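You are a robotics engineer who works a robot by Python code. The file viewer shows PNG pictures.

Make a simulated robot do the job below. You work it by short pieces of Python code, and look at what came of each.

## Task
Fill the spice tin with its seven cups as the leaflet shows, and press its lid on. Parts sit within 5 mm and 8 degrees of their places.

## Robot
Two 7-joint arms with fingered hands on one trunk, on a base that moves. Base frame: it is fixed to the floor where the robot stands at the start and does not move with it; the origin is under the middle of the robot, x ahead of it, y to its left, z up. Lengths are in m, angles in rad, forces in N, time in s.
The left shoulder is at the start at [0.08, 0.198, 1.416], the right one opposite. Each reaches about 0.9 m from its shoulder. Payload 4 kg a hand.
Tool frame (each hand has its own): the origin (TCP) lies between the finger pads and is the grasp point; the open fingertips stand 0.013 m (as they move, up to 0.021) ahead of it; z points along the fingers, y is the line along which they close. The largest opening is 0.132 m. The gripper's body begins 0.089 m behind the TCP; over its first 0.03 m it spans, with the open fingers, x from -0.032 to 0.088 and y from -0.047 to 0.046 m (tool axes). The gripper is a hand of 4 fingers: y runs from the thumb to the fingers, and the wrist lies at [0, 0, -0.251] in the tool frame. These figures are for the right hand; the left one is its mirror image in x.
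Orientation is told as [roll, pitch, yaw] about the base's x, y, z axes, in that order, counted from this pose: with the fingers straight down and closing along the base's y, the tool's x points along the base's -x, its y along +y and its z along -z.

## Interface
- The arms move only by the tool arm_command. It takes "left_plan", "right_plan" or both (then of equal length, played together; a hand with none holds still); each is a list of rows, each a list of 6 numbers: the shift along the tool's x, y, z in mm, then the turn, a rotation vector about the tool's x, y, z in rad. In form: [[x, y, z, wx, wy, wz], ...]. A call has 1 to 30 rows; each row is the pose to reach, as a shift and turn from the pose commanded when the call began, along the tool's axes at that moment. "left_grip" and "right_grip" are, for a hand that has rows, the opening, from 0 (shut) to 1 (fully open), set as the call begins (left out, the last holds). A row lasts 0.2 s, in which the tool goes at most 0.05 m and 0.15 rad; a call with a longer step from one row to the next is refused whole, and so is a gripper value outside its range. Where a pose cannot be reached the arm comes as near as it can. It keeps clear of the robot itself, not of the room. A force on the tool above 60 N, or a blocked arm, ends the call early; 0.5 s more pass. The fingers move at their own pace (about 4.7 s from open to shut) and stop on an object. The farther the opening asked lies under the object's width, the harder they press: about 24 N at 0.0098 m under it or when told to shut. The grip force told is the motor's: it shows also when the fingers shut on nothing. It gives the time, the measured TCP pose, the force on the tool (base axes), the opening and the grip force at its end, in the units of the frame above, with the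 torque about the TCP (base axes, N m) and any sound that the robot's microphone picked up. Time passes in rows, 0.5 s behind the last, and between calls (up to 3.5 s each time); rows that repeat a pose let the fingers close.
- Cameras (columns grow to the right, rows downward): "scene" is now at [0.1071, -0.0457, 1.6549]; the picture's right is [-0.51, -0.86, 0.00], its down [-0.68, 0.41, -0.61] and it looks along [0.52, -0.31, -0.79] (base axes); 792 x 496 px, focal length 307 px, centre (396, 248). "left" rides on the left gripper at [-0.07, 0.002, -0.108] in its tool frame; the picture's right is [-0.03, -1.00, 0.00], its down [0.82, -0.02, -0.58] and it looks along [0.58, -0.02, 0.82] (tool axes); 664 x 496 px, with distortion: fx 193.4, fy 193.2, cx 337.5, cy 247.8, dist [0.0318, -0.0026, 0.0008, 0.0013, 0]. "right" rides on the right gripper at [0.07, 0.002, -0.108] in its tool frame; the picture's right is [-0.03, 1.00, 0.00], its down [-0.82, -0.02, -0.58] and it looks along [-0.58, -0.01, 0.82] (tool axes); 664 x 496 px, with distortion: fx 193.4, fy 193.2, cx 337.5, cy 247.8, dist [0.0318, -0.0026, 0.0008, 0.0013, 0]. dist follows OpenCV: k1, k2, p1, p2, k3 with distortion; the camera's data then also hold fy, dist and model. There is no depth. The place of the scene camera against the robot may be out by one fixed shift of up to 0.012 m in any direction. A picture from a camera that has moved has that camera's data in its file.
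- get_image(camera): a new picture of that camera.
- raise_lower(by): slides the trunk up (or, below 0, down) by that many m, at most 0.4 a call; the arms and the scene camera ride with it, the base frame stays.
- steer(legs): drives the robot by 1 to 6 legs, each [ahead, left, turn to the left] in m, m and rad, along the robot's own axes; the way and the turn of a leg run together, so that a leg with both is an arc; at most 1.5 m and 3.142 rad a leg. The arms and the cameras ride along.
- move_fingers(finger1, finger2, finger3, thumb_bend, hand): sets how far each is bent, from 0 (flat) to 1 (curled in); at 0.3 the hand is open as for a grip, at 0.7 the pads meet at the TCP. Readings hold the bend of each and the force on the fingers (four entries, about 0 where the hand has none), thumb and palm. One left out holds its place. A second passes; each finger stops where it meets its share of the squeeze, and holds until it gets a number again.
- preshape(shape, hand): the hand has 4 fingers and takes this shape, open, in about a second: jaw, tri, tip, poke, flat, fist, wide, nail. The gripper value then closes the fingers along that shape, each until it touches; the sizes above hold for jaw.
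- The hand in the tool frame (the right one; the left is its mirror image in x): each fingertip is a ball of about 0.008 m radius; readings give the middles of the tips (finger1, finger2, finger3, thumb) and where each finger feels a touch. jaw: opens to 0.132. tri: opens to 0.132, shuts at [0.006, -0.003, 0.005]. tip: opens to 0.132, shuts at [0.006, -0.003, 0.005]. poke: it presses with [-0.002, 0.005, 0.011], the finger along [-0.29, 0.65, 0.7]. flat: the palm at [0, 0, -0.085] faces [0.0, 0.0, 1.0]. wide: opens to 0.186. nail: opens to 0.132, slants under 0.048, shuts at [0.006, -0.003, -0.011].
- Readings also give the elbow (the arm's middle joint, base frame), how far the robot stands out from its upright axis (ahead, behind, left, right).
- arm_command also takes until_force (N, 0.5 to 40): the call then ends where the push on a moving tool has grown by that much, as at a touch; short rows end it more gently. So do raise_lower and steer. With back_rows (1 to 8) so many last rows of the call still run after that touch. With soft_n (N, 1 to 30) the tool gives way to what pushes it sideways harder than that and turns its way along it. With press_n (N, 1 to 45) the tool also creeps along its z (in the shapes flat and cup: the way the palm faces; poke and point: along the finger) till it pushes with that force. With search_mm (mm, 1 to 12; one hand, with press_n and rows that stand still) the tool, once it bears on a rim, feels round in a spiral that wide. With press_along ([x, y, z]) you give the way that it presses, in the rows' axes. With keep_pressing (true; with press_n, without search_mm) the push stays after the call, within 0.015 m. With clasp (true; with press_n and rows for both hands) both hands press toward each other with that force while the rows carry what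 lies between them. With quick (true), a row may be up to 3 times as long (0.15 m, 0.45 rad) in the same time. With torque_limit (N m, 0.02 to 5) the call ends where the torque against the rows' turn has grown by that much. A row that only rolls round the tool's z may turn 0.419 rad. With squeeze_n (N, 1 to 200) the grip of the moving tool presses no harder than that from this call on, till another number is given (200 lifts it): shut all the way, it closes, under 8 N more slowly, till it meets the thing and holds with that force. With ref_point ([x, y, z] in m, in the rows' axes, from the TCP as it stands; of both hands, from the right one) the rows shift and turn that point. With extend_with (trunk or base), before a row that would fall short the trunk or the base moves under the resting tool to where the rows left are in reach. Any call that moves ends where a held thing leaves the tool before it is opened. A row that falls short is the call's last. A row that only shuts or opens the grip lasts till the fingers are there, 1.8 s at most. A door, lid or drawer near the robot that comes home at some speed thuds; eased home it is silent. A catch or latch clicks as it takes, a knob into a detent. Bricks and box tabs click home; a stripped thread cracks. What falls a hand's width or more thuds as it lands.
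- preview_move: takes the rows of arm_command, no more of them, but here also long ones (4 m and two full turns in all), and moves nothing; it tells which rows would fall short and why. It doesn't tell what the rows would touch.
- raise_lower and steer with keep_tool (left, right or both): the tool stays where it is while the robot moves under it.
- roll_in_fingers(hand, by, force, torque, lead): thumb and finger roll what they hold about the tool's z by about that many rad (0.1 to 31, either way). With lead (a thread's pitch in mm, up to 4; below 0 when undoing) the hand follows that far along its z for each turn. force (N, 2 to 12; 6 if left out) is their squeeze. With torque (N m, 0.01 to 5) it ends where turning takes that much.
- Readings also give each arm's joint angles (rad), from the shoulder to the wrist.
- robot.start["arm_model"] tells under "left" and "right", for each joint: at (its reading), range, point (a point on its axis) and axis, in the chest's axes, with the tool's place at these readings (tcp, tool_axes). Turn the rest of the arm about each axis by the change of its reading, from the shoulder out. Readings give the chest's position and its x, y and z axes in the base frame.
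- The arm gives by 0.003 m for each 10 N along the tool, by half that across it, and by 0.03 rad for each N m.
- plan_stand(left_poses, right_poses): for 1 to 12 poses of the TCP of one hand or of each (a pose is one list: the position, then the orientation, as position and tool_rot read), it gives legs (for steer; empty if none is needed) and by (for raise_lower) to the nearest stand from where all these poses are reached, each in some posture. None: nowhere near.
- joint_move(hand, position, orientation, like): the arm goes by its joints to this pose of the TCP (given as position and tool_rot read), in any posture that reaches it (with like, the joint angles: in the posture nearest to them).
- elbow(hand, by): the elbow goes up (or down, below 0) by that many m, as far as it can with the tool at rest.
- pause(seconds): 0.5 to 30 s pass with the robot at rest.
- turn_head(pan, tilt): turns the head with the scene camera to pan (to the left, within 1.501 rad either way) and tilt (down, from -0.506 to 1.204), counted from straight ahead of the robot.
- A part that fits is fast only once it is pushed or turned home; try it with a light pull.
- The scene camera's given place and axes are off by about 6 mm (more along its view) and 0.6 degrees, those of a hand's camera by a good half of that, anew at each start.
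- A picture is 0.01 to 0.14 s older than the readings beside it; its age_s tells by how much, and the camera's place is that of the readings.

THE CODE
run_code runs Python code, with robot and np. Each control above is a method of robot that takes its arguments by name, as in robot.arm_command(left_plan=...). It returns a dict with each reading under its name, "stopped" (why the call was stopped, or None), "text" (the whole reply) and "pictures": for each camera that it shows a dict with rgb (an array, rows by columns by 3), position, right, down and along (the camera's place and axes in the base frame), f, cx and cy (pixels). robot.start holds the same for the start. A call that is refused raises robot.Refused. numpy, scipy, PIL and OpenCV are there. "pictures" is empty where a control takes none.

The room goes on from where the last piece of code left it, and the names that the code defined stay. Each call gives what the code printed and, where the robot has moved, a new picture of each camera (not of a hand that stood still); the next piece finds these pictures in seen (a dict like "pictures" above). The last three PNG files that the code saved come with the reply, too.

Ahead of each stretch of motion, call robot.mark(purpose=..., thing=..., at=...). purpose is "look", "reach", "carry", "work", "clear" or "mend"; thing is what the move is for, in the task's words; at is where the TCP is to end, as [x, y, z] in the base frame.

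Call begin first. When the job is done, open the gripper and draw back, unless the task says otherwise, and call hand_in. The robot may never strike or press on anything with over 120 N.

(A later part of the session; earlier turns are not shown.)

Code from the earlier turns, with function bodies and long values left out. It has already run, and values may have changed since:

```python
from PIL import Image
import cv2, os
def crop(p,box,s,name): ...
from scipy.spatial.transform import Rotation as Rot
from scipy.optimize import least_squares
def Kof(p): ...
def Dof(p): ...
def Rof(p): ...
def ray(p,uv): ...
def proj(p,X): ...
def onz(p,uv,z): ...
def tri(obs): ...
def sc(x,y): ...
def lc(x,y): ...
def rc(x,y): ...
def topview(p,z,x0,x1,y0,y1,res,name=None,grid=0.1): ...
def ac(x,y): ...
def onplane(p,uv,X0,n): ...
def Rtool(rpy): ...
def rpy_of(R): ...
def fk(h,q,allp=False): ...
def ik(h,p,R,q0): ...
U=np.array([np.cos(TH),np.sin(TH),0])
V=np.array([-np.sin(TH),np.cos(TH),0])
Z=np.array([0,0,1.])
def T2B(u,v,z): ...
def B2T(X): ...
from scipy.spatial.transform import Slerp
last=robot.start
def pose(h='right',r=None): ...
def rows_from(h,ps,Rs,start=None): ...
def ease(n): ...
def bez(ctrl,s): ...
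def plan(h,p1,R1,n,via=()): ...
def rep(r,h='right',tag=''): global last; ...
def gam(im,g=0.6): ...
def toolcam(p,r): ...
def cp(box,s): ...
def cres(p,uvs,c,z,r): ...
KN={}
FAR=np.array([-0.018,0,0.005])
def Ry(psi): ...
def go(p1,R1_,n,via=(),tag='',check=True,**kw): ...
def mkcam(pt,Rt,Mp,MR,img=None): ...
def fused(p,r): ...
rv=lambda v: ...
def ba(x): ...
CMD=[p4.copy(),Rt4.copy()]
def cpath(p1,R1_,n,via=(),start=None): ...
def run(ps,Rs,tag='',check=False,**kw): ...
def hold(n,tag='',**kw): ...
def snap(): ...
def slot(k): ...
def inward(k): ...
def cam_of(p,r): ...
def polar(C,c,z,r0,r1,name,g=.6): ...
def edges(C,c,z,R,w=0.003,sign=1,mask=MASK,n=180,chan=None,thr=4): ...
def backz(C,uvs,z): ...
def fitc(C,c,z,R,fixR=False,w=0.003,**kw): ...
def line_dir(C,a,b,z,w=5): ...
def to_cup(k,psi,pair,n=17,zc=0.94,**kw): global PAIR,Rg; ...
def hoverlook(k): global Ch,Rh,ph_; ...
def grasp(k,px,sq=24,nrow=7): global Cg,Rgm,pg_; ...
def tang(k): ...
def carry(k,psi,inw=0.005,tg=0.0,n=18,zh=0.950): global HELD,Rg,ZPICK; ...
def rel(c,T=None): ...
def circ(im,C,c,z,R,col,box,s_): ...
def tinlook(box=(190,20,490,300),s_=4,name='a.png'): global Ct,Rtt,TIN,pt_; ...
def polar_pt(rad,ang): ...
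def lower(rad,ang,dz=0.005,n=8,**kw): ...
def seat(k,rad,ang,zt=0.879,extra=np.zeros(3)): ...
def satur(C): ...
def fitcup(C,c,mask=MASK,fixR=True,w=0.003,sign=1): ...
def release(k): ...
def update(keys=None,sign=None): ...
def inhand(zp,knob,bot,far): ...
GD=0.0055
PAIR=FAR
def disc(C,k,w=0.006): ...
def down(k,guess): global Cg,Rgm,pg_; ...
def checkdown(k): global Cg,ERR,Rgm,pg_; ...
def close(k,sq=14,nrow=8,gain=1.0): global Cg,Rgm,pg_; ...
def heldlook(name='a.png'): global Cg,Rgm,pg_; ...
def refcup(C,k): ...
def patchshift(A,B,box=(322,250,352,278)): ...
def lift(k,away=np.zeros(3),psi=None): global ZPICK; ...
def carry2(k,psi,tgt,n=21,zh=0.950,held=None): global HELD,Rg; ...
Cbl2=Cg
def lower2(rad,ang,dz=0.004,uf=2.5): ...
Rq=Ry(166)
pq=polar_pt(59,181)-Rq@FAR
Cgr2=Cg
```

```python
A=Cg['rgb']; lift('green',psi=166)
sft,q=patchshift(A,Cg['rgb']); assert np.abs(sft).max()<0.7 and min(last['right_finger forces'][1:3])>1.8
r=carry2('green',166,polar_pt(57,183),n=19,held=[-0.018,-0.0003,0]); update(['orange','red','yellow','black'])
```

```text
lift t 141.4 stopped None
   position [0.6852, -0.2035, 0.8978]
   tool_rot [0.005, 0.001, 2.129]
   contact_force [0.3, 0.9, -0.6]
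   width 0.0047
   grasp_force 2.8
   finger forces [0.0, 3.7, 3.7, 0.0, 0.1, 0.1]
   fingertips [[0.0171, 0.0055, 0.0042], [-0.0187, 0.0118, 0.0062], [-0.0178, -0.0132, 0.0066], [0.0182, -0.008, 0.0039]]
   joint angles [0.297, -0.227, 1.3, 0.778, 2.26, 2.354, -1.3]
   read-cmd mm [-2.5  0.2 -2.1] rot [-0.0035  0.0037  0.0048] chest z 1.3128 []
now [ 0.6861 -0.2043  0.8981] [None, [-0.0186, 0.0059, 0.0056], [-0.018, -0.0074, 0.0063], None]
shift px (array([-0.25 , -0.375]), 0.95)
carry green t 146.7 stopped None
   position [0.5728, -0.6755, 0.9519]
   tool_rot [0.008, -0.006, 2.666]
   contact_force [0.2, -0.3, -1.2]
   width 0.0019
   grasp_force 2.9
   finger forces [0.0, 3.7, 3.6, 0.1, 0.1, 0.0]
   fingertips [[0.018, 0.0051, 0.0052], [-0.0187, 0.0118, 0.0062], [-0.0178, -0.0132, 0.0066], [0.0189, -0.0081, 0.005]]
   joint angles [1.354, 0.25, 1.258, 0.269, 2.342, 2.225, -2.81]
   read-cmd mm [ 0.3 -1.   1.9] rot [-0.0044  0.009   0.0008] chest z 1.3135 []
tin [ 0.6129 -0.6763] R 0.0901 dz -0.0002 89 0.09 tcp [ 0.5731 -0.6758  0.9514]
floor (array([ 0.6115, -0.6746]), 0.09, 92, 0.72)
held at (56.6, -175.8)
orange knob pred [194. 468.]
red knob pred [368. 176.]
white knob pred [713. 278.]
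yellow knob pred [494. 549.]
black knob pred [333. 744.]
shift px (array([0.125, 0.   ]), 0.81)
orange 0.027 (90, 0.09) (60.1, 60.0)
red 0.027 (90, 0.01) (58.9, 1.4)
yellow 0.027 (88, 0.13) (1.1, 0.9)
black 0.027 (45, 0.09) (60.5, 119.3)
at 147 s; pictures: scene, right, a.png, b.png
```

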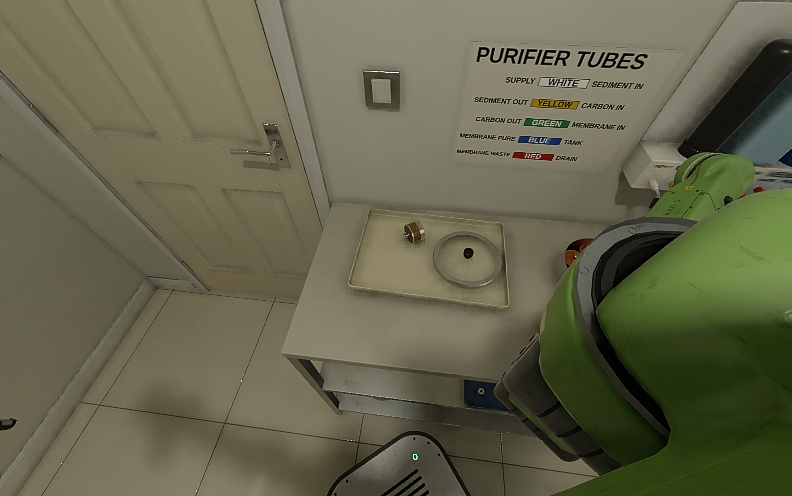

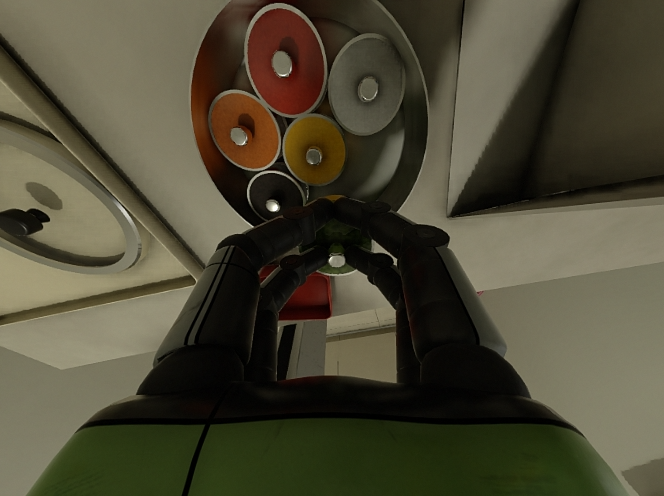

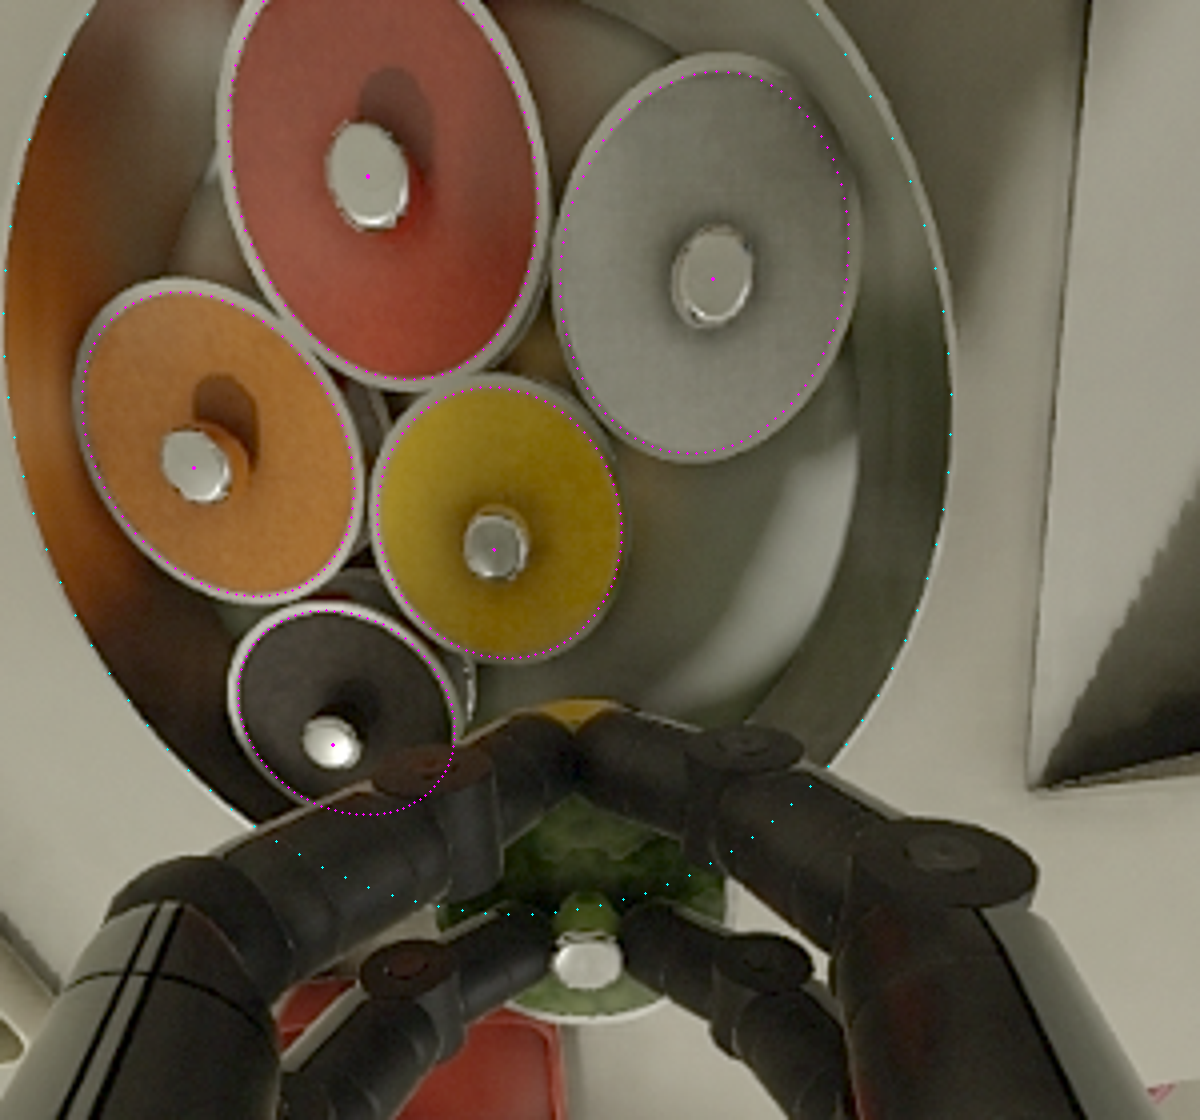

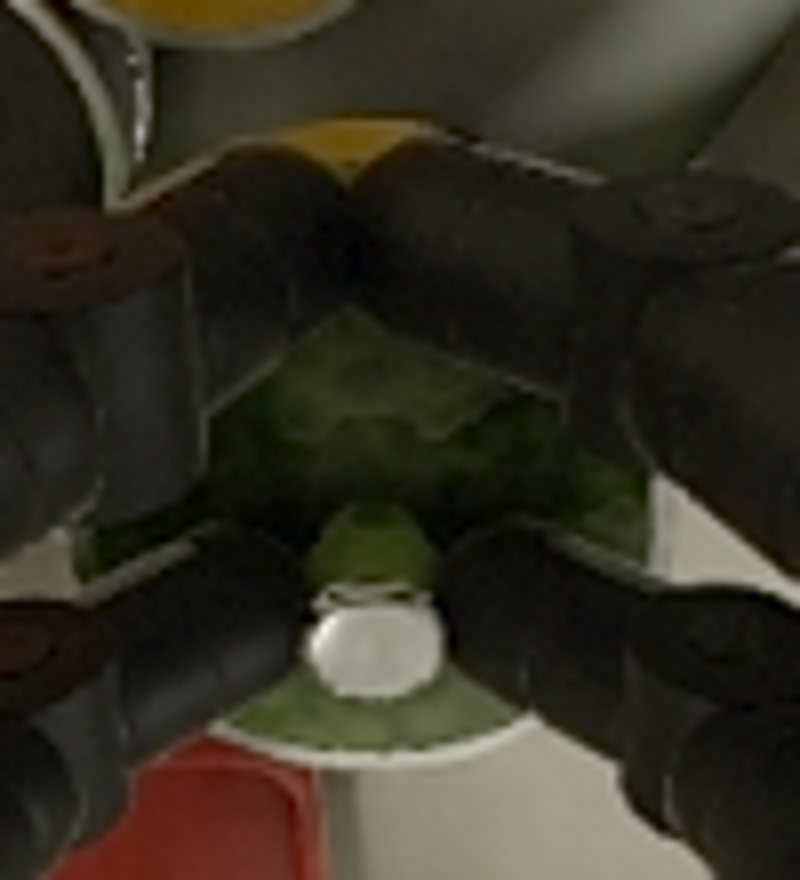

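```python
HELD=np.array([-0.018,-0.0014,0])
r=lower(58.3,183,dz=0.044,n=5)
```

```text
d [-0.0019  0.0005 -0.0269]
lower t 148.9 stopped None
   position [0.5718, -0.6743, 0.9241]
   tool_rot [0.008, -0.006, 2.666]
   contact_force [0.2, 0.0, -0.9]
   width 0.0019
   grasp_force 3.2
   finger forces [0.1, 3.7, 3.6, 0.1, 0.1, 0.1]
   fingertips [[0.018, 0.0051, 0.0052], [-0.0187, 0.0118, 0.0062], [-0.0178, -0.0132, 0.0066], [0.0189, -0.0081, 0.005]]
   joint angles [1.354, 0.222, 1.206, 0.309, 2.384, 2.157, -2.768]
   read-cmd mm [ 1.3 -0.3  1. ] rot [-0.0044  0.009   0.0008] chest z 1.3135 []
tin [ 0.6133 -0.6769] R 0.0902 dz -0.0003 76 0.01 tcp [ 0.5721 -0.6745  0.924 ]
floor (array([ 0.6135, -0.6761]), 0.09, 80, 0.89)
held at (58.0, -178.4)
orange knob pred [246. 414.]
red knob pred [393. 148.]
white knob pred [709. 243.]
yellow knob pred [513. 485.]
black knob pred [374. 651.]
at 149 s; pictures: scene, right, a.png, b.png
```

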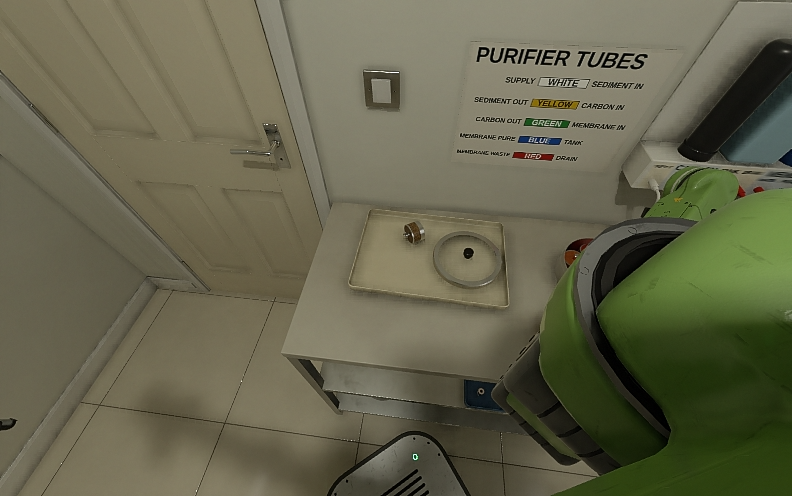

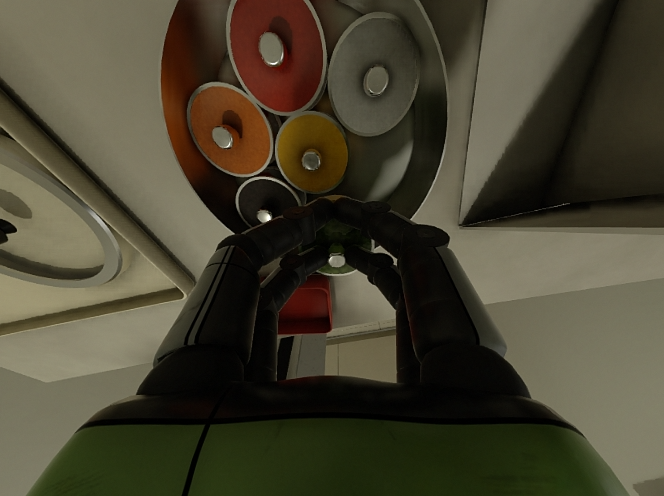

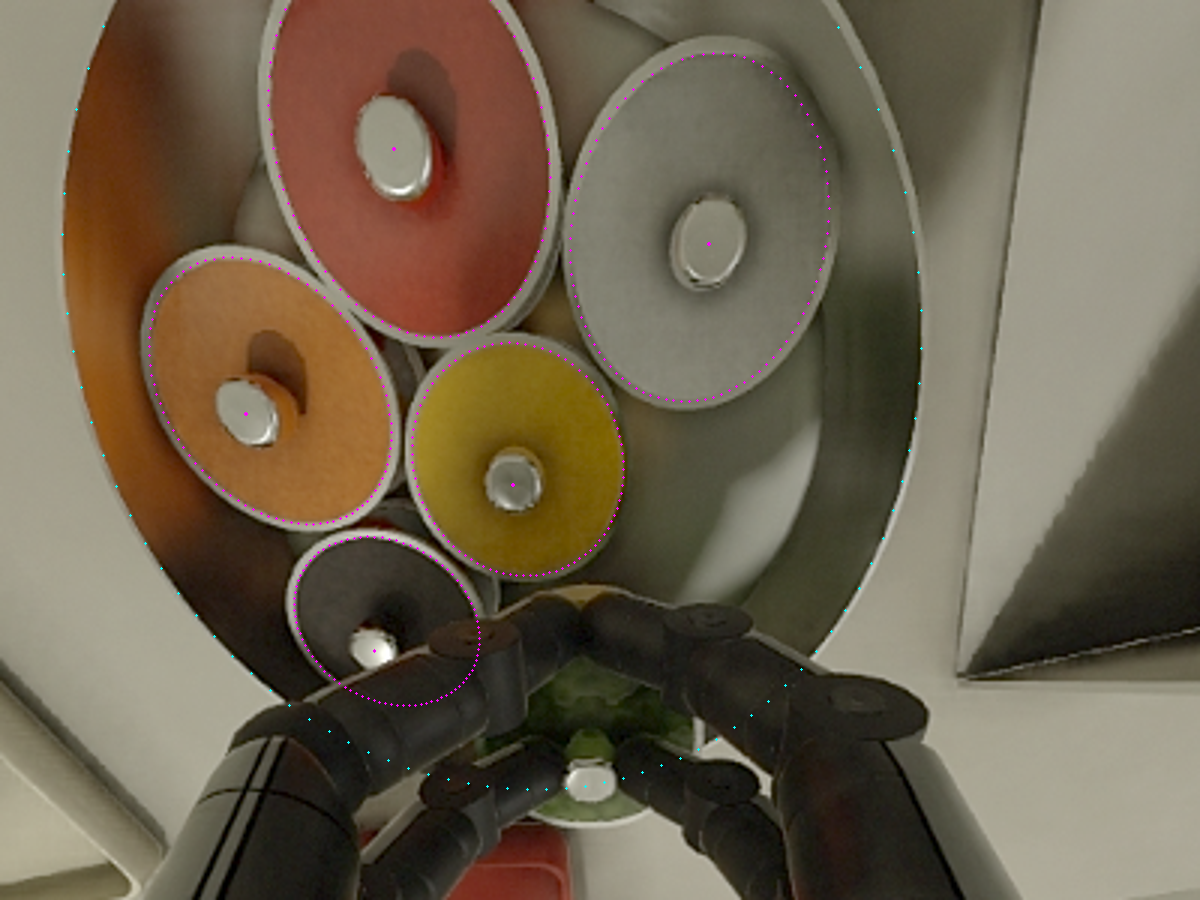

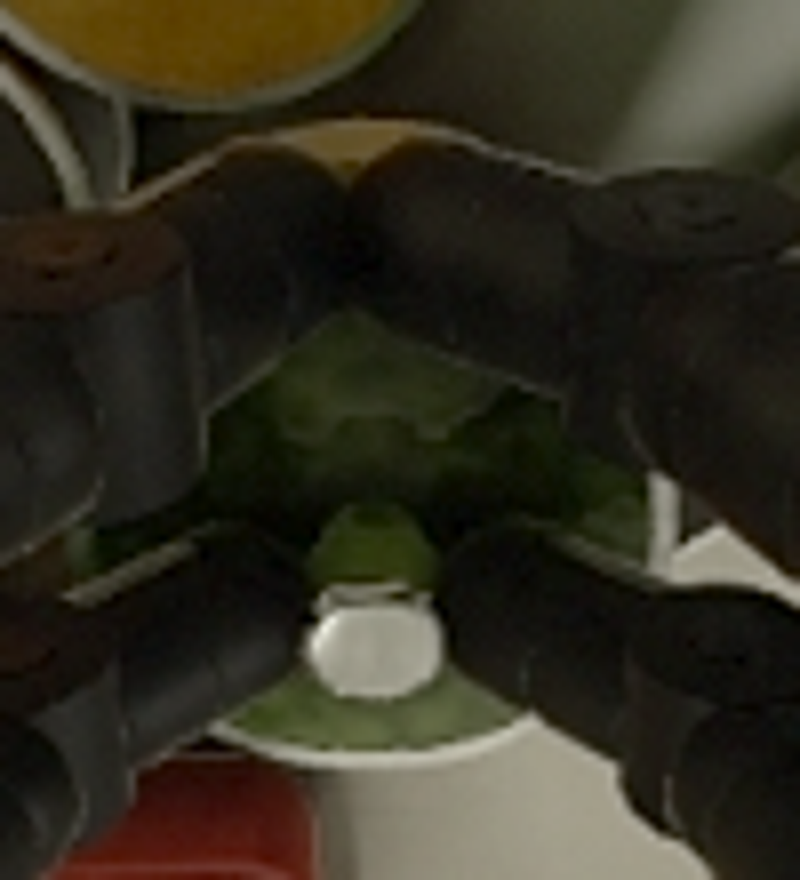

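```python
r=lower2(59.2,181.5,dz=0.003)
assert not r['stopped'] and pt_[2]<0.888
r=seat('green',59.7,179.8,zt=0.8806); update(['orange','red','yellow','black'])
```

```text
d [-0.0012  0.0004  0.    ] 0.04048372269942768
lower t 151.5 stopped None
   position [0.5708, -0.6746, 0.8828]
   tool_rot [0.008, -0.006, 2.666]
   contact_force [-0.3, -0.2, -1.6]
   width 0.0024
   grasp_force 3.4
   finger forces [0.0, 3.6, 3.7, 0.1, 0.0, 0.1]
   fingertips [[0.018, 0.0051, 0.0052], [-0.0187, 0.0118, 0.0062], [-0.0178, -0.0132, 0.0066], [0.0189, -0.0081, 0.005]]
   joint angles [1.354, 0.216, 1.103, 0.346, 2.445, 2.051, -2.707]
   read-cmd mm [ 1.4 -1.   0.2] rot [-0.0044  0.009   0.0008] chest z 1.3135 []
tin [ 0.6134 -0.6767] R 0.0895 dz 0.0006 61 0.0 tcp [ 0.5711 -0.6744  0.8837]
floor (array([ 0.6138, -0.676 ]), 0.09, 59, 0.6)
held at (59.1, -178.1)
orange knob pred [123. 435.]
red knob pred [298.  55.]
white knob pred [755. 201.]
yellow knob pred [486. 528.]
black knob pred [316. 727.]
d [-0.0002  0.0023  0.    ] 0.0031109634807897635
set t 152.5 stopped None
   position [0.5688, -0.6715, 0.8809]
   tool_rot [0.008, -0.006, 2.666]
   contact_force [0.2, 0.6, -1.3]
   width 0.0024
   grasp_force 2.7
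   finger forces [0.1, 3.6, 3.6, 0.1, 0.1, 0.0]
   fingertips [[0.018, 0.0051, 0.0052], [-0.0187, 0.0118, 0.0062], [-0.0178, -0.0132, 0.0066], [0.0189, -0.0081, 0.005]]
   joint angles [1.353, 0.201, 1.108, 0.354, 2.447, 2.047, -2.704]
   read-cmd mm [-0.4 -0.1  1.4] rot [-0.0044  0.009   0.0008] chest z 1.3135 []
tin [ 0.6126 -0.6762] R 0.0898 dz 0.0002 60 0.01 tcp [ 0.5697 -0.6711  0.8812]
floor (array([ 0.6122, -0.6754]), 0.09, 57, 0.57)
held at (60.3, 179.4)
orange knob pred [120. 424.]
red knob pred [303.  22.]
white knob pred [779. 177.]
yellow knob pred [495. 520.]
black knob pred [320. 726.]
orange 0.027 (90, 0.01) (60.1, 60.1)
red 0.027 (51, 0.0) (58.8, 1.5)
yellow 0.0273 (61, 0.1) (0.8, -6.8)
black 0.027 (29, 0.08) (60.5, 119.4)
at 152 s; pictures: scene, right, a.png, b.png
```

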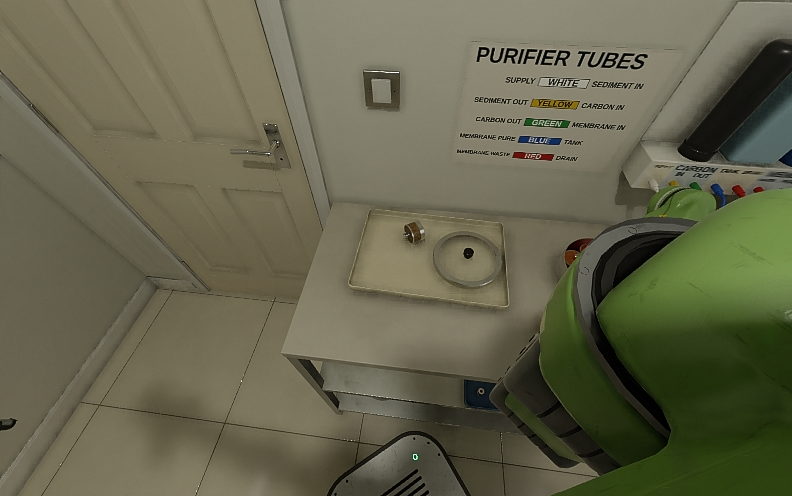

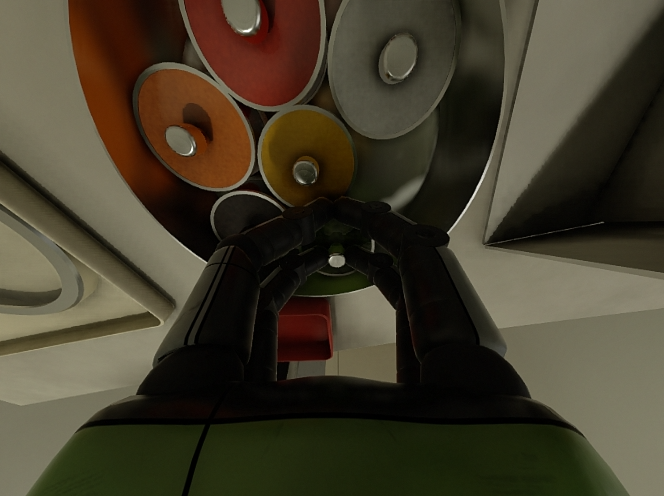

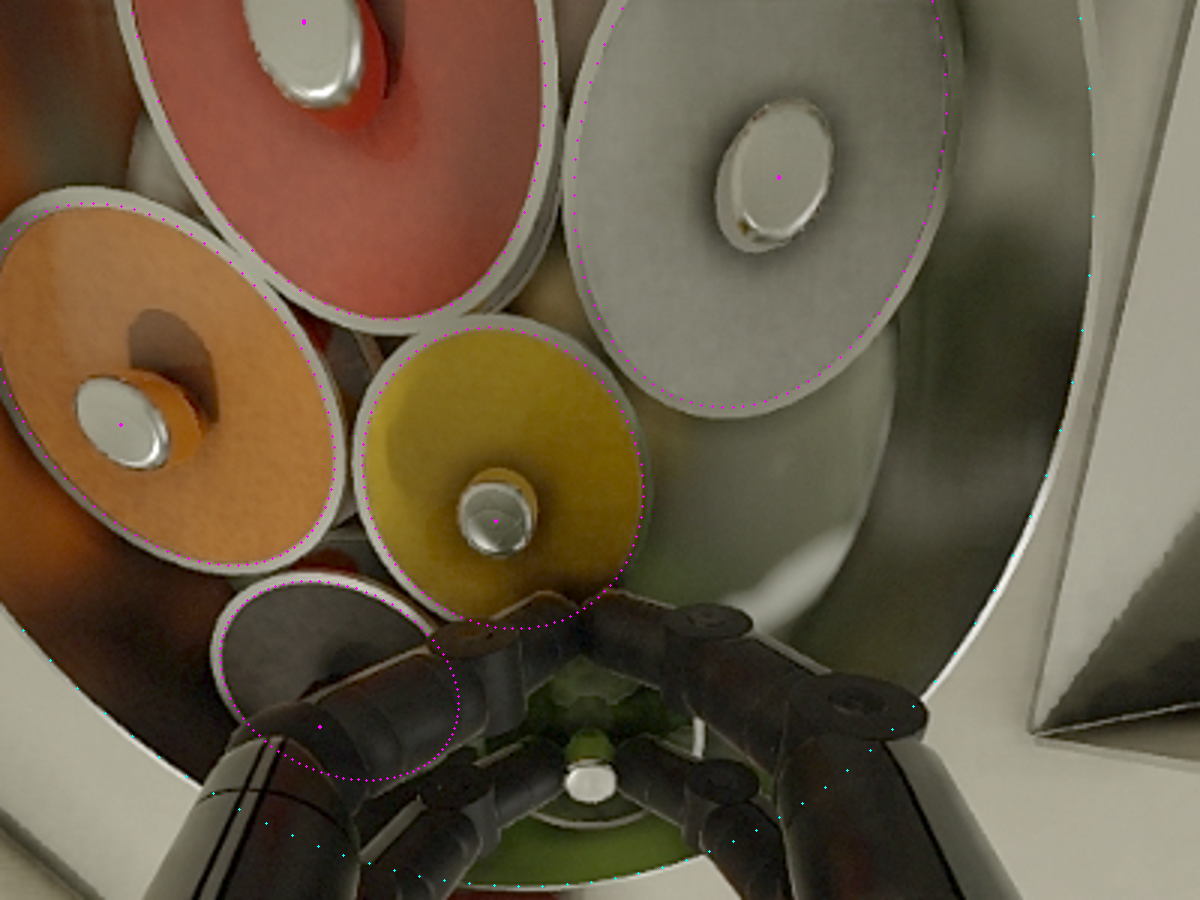

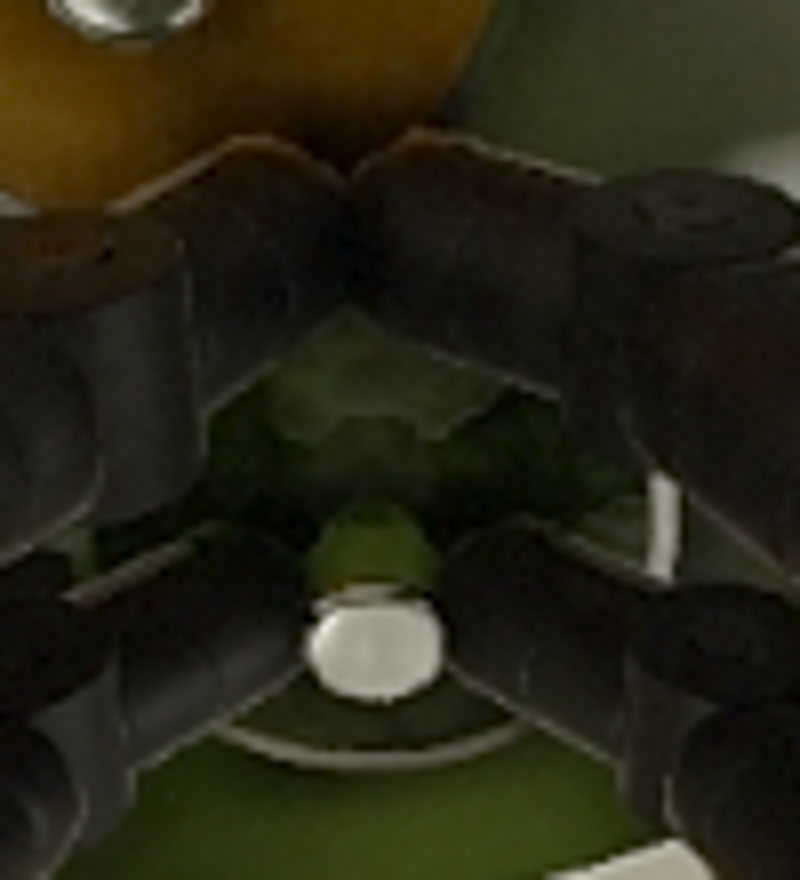

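```python
release('green')
crop(gam(Cgr2['rgb'],.7),(45,15,250,190),6,'a.png'); crop(gam(Cbl2['rgb'],.7),(95,0,300,140),6,'b.png')
crop(gam(snap()['rgb'],.6),(250,170,430,310),6,'c.png')
```

```text
open t 153.4 stopped None
   position [0.569, -0.6715, 0.8814]
   tool_rot [0.008, -0.006, 2.666]
   contact_force [-0.3, -0.7, 0.0]
   width 0.0225
   grasp_force 0.0
   finger forces [0.0, 0.0, 0.1, 0.0, 0.0, 0.1]
   fingertips [[0.0188, 0.0207, 0.005], [-0.018, 0.0198, 0.005], [-0.0173, -0.0197, 0.0049], [0.0192, -0.019, 0.0044]]
   joint angles [1.353, 0.201, 1.11, 0.354, 2.447, 2.047, -2.704]
   read-cmd mm [-0.2 -0.1  1.9] rot [-0.0044  0.009   0.0008] chest z 1.3135 []
None
at 153 s; pictures: scene, right, a.png, b.png, c.png
```

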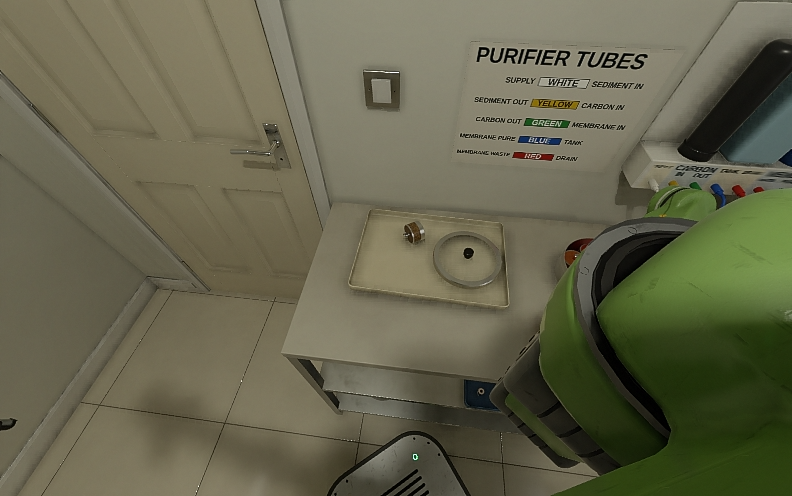

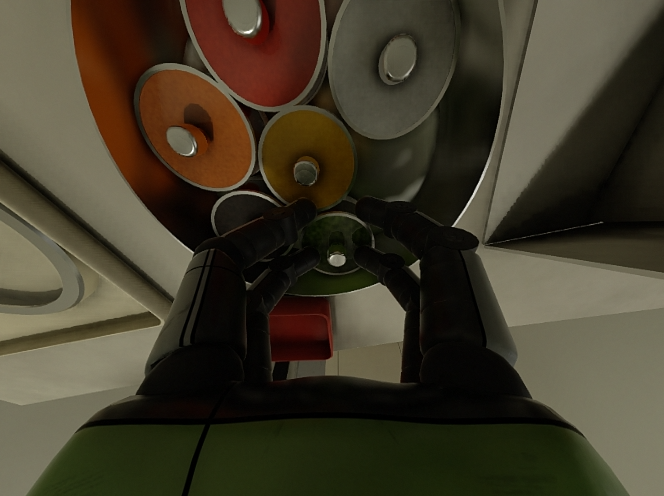

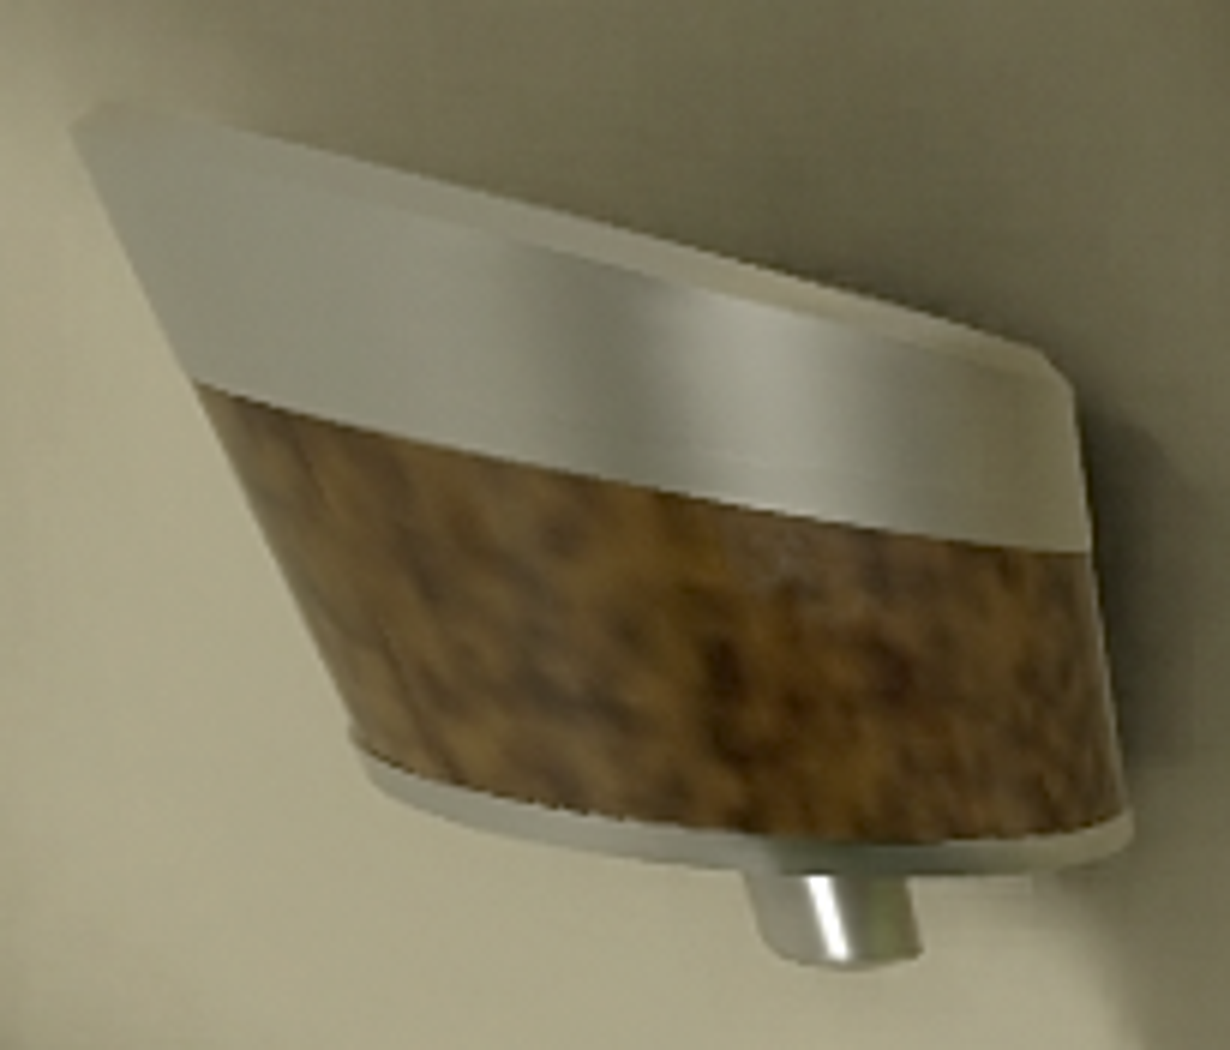

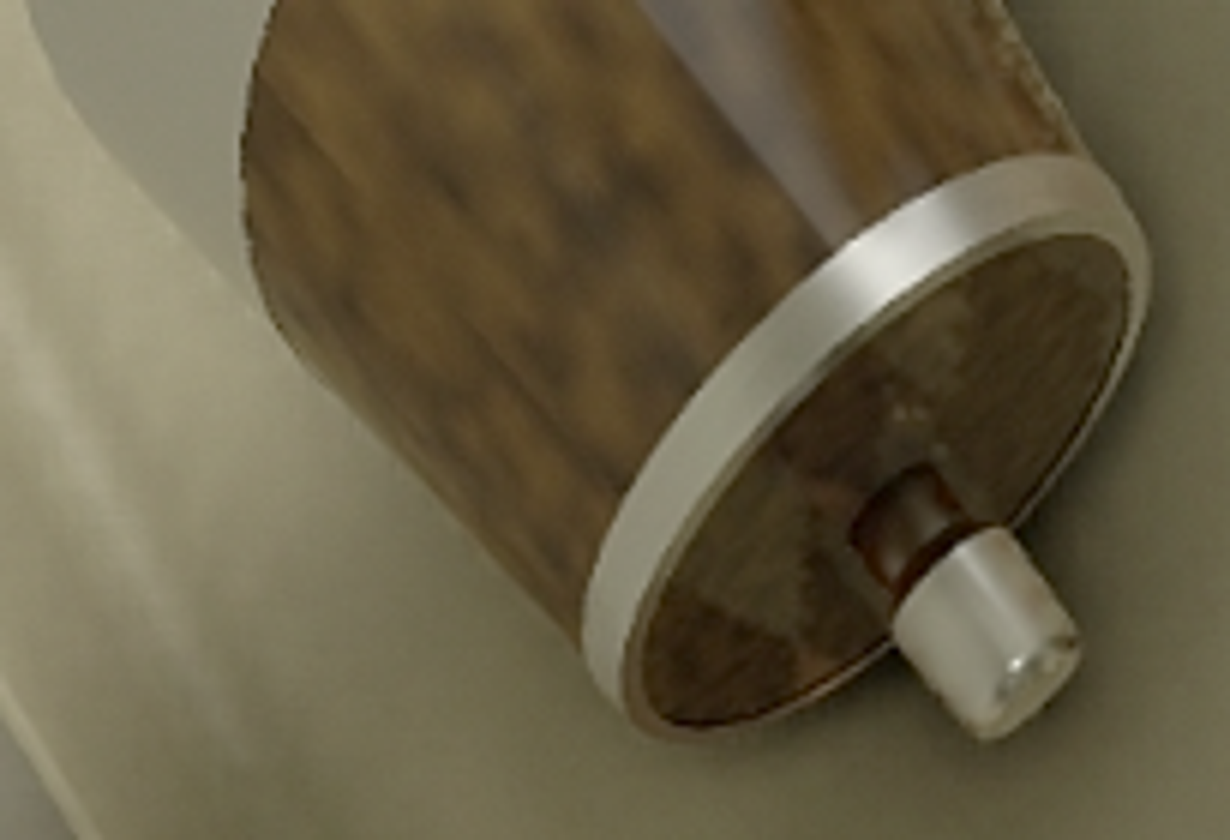

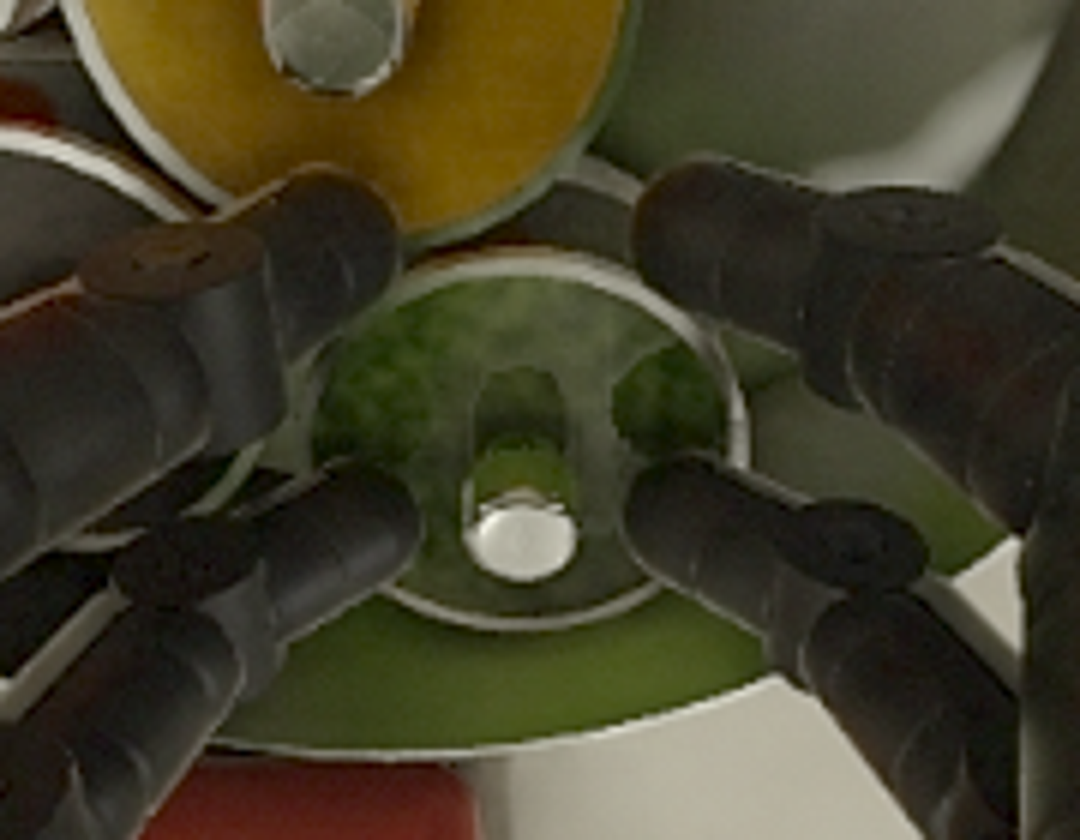

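```python
fA=cp((45,15),6); fB=cp((95,0),6)
dB=fB([(640,690),(680,560),(790,410),(930,292),(1070,234),(1130,285),(1095,410),(1030,505),(850,665),(700,728)])
oA=fA([(375,790),(520,838),(700,868),(950,878),(1100,858)])
bA=fA([(110,100),(330,152),(600,222),(850,290),(1035,345)])
def cr(C,uvs,c,a,R):
    t=np.linspace(0,2*np.pi,1500); b=np.cross(Z,a)
    q=proj(C,c+R*(np.cos(t)[:,None]*b+np.sin(t)[:,None]*Z))
    return np.array([np.linalg.norm(q-uv,axis=1).min() for uv in uvs])
def fbrown(x):
    a=np.cos(np.radians(x[3]))*U+np.sin(np.radians(x[3]))*V; c=T2B(*x[:3]/1000)
    return np.r_[cr(Cbl2,dB,c,a,0.027),cr(Cgr2,oA,c,a,0.029),cr(Cgr2,bA,c-a*x[4]/1000,a,0.0275)]
r=least_squares(fbrown,[819,-11,856.5,123,38],diff_step=None,x_scale=1.0,jac='3-point'); print(r.x,r.fun.round(1))
AX=r.x[3]; aB=np.cos(np.radians(AX))*U+np.sin(np.radians(AX))*V; cB=T2B(*r.x[:3]/1000); HB=r.x[4]/1000
def Rlean(psi,lam):
    # lam>0: the wrist leans toward the direction psi (camera on top)
    R=Ry(psi); return R@Rot.from_euler('y',np.radians(lam)).as_matrix()
print(B2T(Rlean(AX,45)[:,2]),B2T(aB))
def chestpose():
    return np.array(last['chest position']),np.array(last['chest axes']).T
def ikb(p,R,q):
    c,A=chestpose(); qq,ep,er=ik('right',A.T@(p-c),A.T@R,q); T,Rr,pp=fk('right',qq,True)
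    return qq,ep,er,[B2T(A@x+c).round(3) for x in pp[2:]]
qn=np.array([0.3,0.3,0.8,0.63,2.35,2.2,-1.0])
for lam in (35,45,55):
    print(lam,ikb(cB-aB*0.016,Rlean(AX,lam),qn))
for psi in (90,60,30,0):
    print(psi,ikb(T2B(0.78,0.03,0.85),Rlean(psi,-40),qn))
```

```text
[819.3327  -6.8876 854.189  123.0842  40.0849] [1.  0.4 0.4 0.5 0.3 0.8 0.1 0.4 0.4 1.2 0.9 0.4 0.1 0.3 1.4 1.  1.2 0.5 0.2 0.8]
[ 0.386  -0.5925 -0.7071] [-0.5459  0.8379  0.    ]
35 (array([ 0.0703,  0.3914,  0.5925,  0.5871,  1.9073,  1.9271, -0.6095]), np.float64(3.589763191652336e-06), np.float64(2.57000665799275e-05), [array([ 0.365, -0.16 ,  1.159]), array([ 0.497, -0.071,  1.096]), array([ 0.578, -0.016,  1.06 ]), array([0.749, 0.101, 1.06 ]), array([0.771, 0.067, 1.003])])
45 (array([ 0.007 ,  0.4451,  0.5035,  0.5361,  1.7462,  1.9069, -0.4958]), np.float64(5.5427779928660805e-06), np.float64(3.925519860774396e-05), [array([ 0.369, -0.152,  1.162]), array([ 0.493, -0.056,  1.094]), array([0.568, 0.002, 1.05 ]), array([0.731, 0.129, 1.032]), array([0.758, 0.087, 0.982])])
55 (array([-0.0456,  0.5509,  0.3556,  0.4586,  1.5857,  1.8975, -0.3649]), np.float64(1.034694951994716e-05), np.float64(6.80294858115685e-05), [array([ 0.378, -0.139,  1.171]), array([ 0.495, -0.038,  1.096]), array([0.562, 0.02 , 1.041]), array([0.716, 0.152, 0.998]), array([0.747, 0.104, 0.958])])
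90 (array([ 0.4532,  0.5631, -0.21  ,  1.5309,  2.8323,  2.2523, -0.4777]), np.float64(0.01846264295898816), np.float64(0.21526397622065802), [array([ 0.399, -0.177,  1.172]), array([ 0.489, -0.158,  1.027]), array([ 0.591, -0.136,  1.023]), array([ 0.784, -0.094,  1.087]), array([ 0.78 , -0.062,  1.025])])
60 (array([ 0.337 ,  0.3307, -0.2094,  1.8473,  2.8323,  1.8318,  0.3513]), np.float64(0.011640343156964229), np.float64(0.19624818358553595), [array([ 0.363, -0.179,  1.155]), array([ 0.416, -0.161,  0.993]), array([ 0.515, -0.127,  0.997]), array([ 0.696, -0.065,  1.078]), array([ 0.718, -0.038,  1.017])])
30 (array([ 0.2489, -0.1355,  0.3993,  1.5802,  2.8323,  1.3589,  1.0748]), np.float64(1.450415996844026e-05), np.float64(0.00027274263678056076), [array([ 0.291, -0.206,  1.147]), array([ 0.363, -0.174,  0.995]), array([ 0.458, -0.132,  0.986]), array([ 0.64 , -0.051,  1.043]), array([ 0.679, -0.028,  0.989])])
0 (array([ 0.0308, -0.1249,  0.5154,  1.4176,  2.3008,  1.4748,  1.7993]), np.float64(1.005850023930152e-05), np.float64(0.00013542252233827954), [array([ 0.295, -0.209,  1.147]), array([ 0.373, -0.151,  1.006]), array([ 0.456, -0.09 ,  0.994]), array([0.619, 0.03 , 1.043]), array([0.664, 0.03 , 0.989])])
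at 153 s; pictures: none, as the robot has not moved
```

```python
LAM=60
Rb=Rlean(AX,LAM); gB=cB-aB*0.0185; gB[2]=0.855
tB=gB-Rb@np.array([0,0,0.005])
pre=tB-0.05*Rb[:,2]+[0,0,0.012]
p0=CMD[0].copy();R_0=CMD[1]; n=22
up=[p0+[0,0,0.010],p0+[0,0,0.030]]
a=p0.copy();a[2]=0.98;b=pre.copy();b[2]=0.965
s_=ease(n); s_=0.85*s_+0.15*np.sin(np.arange(1,n+1)/n*np.pi/2)
ps=up+list(bez([up[-1],a,a,b,b,pre],s_)); Rs=[R_0]*2+list(Slerp([0,1],Rot.from_matrix([R_0,Rb]))(np.clip(ease(n),0,1)**1.2).as_matrix())
print(np.array([B2T(p) for p in ps]).round(3).tolist())
Re=Rlean(-10,LAM-90); tE=T2B(0.78,0.03,0.852)
t=robot.preview_move(right_plan=rows_from('right',ps+[tB,tB+[0,0,0.04],tE+[0,0,0.04],tE],Rs+[Rb,Rb,Re,Re],start=CMD))['text']; print(t)
print(ikb(tB,Rb,qn))
assert 'every row is in reach' in t
robot.mark(purpose="mend",thing="brown cup",at=list(map(float,tB)))
r=run(ps,Rs,tag='to brown',right_grip=0.6); Rg=Rb
Cb,pb,Rbm=cam_of(snap(),r)
def drawcup(C,c,a,box=(220,130,460,330),s_=5,name='a.png'):
    im=np.array(Image.fromarray(gam(C['rgb'],.65)).crop(box).resize(((box[2]-box[0])*s_,(box[3]-box[1])*s_),Image.BICUBIC))
    b=np.cross(a,[0.3,0.2,0.9]);b/=np.linalg.norm(b);e=np.cross(a,b);t=np.linspace(0,2*np.pi,70)
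    for h,R in((0,0.027),(-0.038,0.029),(0.015,0.007)):
        for q in (proj(C,c+a*h+R*(np.cos(t)[:,None]*b+np.sin(t)[:,None]*e))-box[:2]+.5)*s_-.5: cv2.circle(im,(int(q[0]),int(q[1])),1,(255,0,255),-1)
    Image.fromarray(im).save(name)
drawcup(Cb,np.r_[cB[:2],0.855],aB)
```

```text
[[0.708, -0.522, 0.889], [0.708, -0.522, 0.909], [0.708, -0.522, 0.924], [0.709, -0.516, 0.941], [0.713, -0.498, 0.953], [0.717, -0.474, 0.96], [0.722, -0.446, 0.964], [0.727, -0.415, 0.967], [0.733, -0.381, 0.968], [0.74, -0.345, 0.969], [0.746, -0.308, 0.969], [0.753, -0.271, 0.969], [0.759, -0.233, 0.967], [0.766, -0.195, 0.966], [0.772, -0.158, 0.964], [0.779, -0.123, 0.961], [0.784, -0.09, 0.958], [0.79, -0.06, 0.954], [0.795, -0.032, 0.948], [0.799, -0.009, 0.941], [0.802, 0.008, 0.93], [0.803, 0.016, 0.915], [0.803, 0.017, 0.903], [0.803, 0.018, 0.894]]
every row is in reach
right fingertips at the last pose, as now bent (base frame): [[0.761, -0.126, 0.838], [0.79, -0.139, 0.856], [0.774, -0.175, 0.856], [0.746, -0.162, 0.838]]
(array([-0.0708,  0.6276,  0.2577,  0.4135,  1.5019,  1.9086, -0.3011]), np.float64(1.532978743454485e-05), np.float64(9.841574544987996e-05), [array([ 0.385, -0.13 ,  1.178]), array([ 0.498, -0.027,  1.1  ]), array([0.56 , 0.029, 1.039]), array([0.708, 0.164, 0.983]), array([0.741, 0.113, 0.948])])
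to brown t 159.4 stopped None
   position [0.7852, -0.1686, 0.8927]
   tool_rot [0.014, 1.048, 1.929]
   contact_force [1.1, 1.5, -0.8]
   width 0.0788
   grasp_force 0.0
   finger forces [0.1, 0.0, 0.1, 0.0, 0.1, 0.0]
   fingertips [[0.0184, 0.0466, 0.0059], [-0.017, 0.047, 0.0056], [-0.0187, -0.0473, 0.0047], [0.0178, -0.0471, 0.006]]
   joint angles [-0.15, 0.541, 0.475, 0.37, 1.433, 2.072, -0.424]
   read-cmd mm [-0.7 -0.9 -1.8] rot [-0.0032  0.0063  0.0006] chest z 1.3139 []
at 159 s; pictures: scene, right, a.png
```

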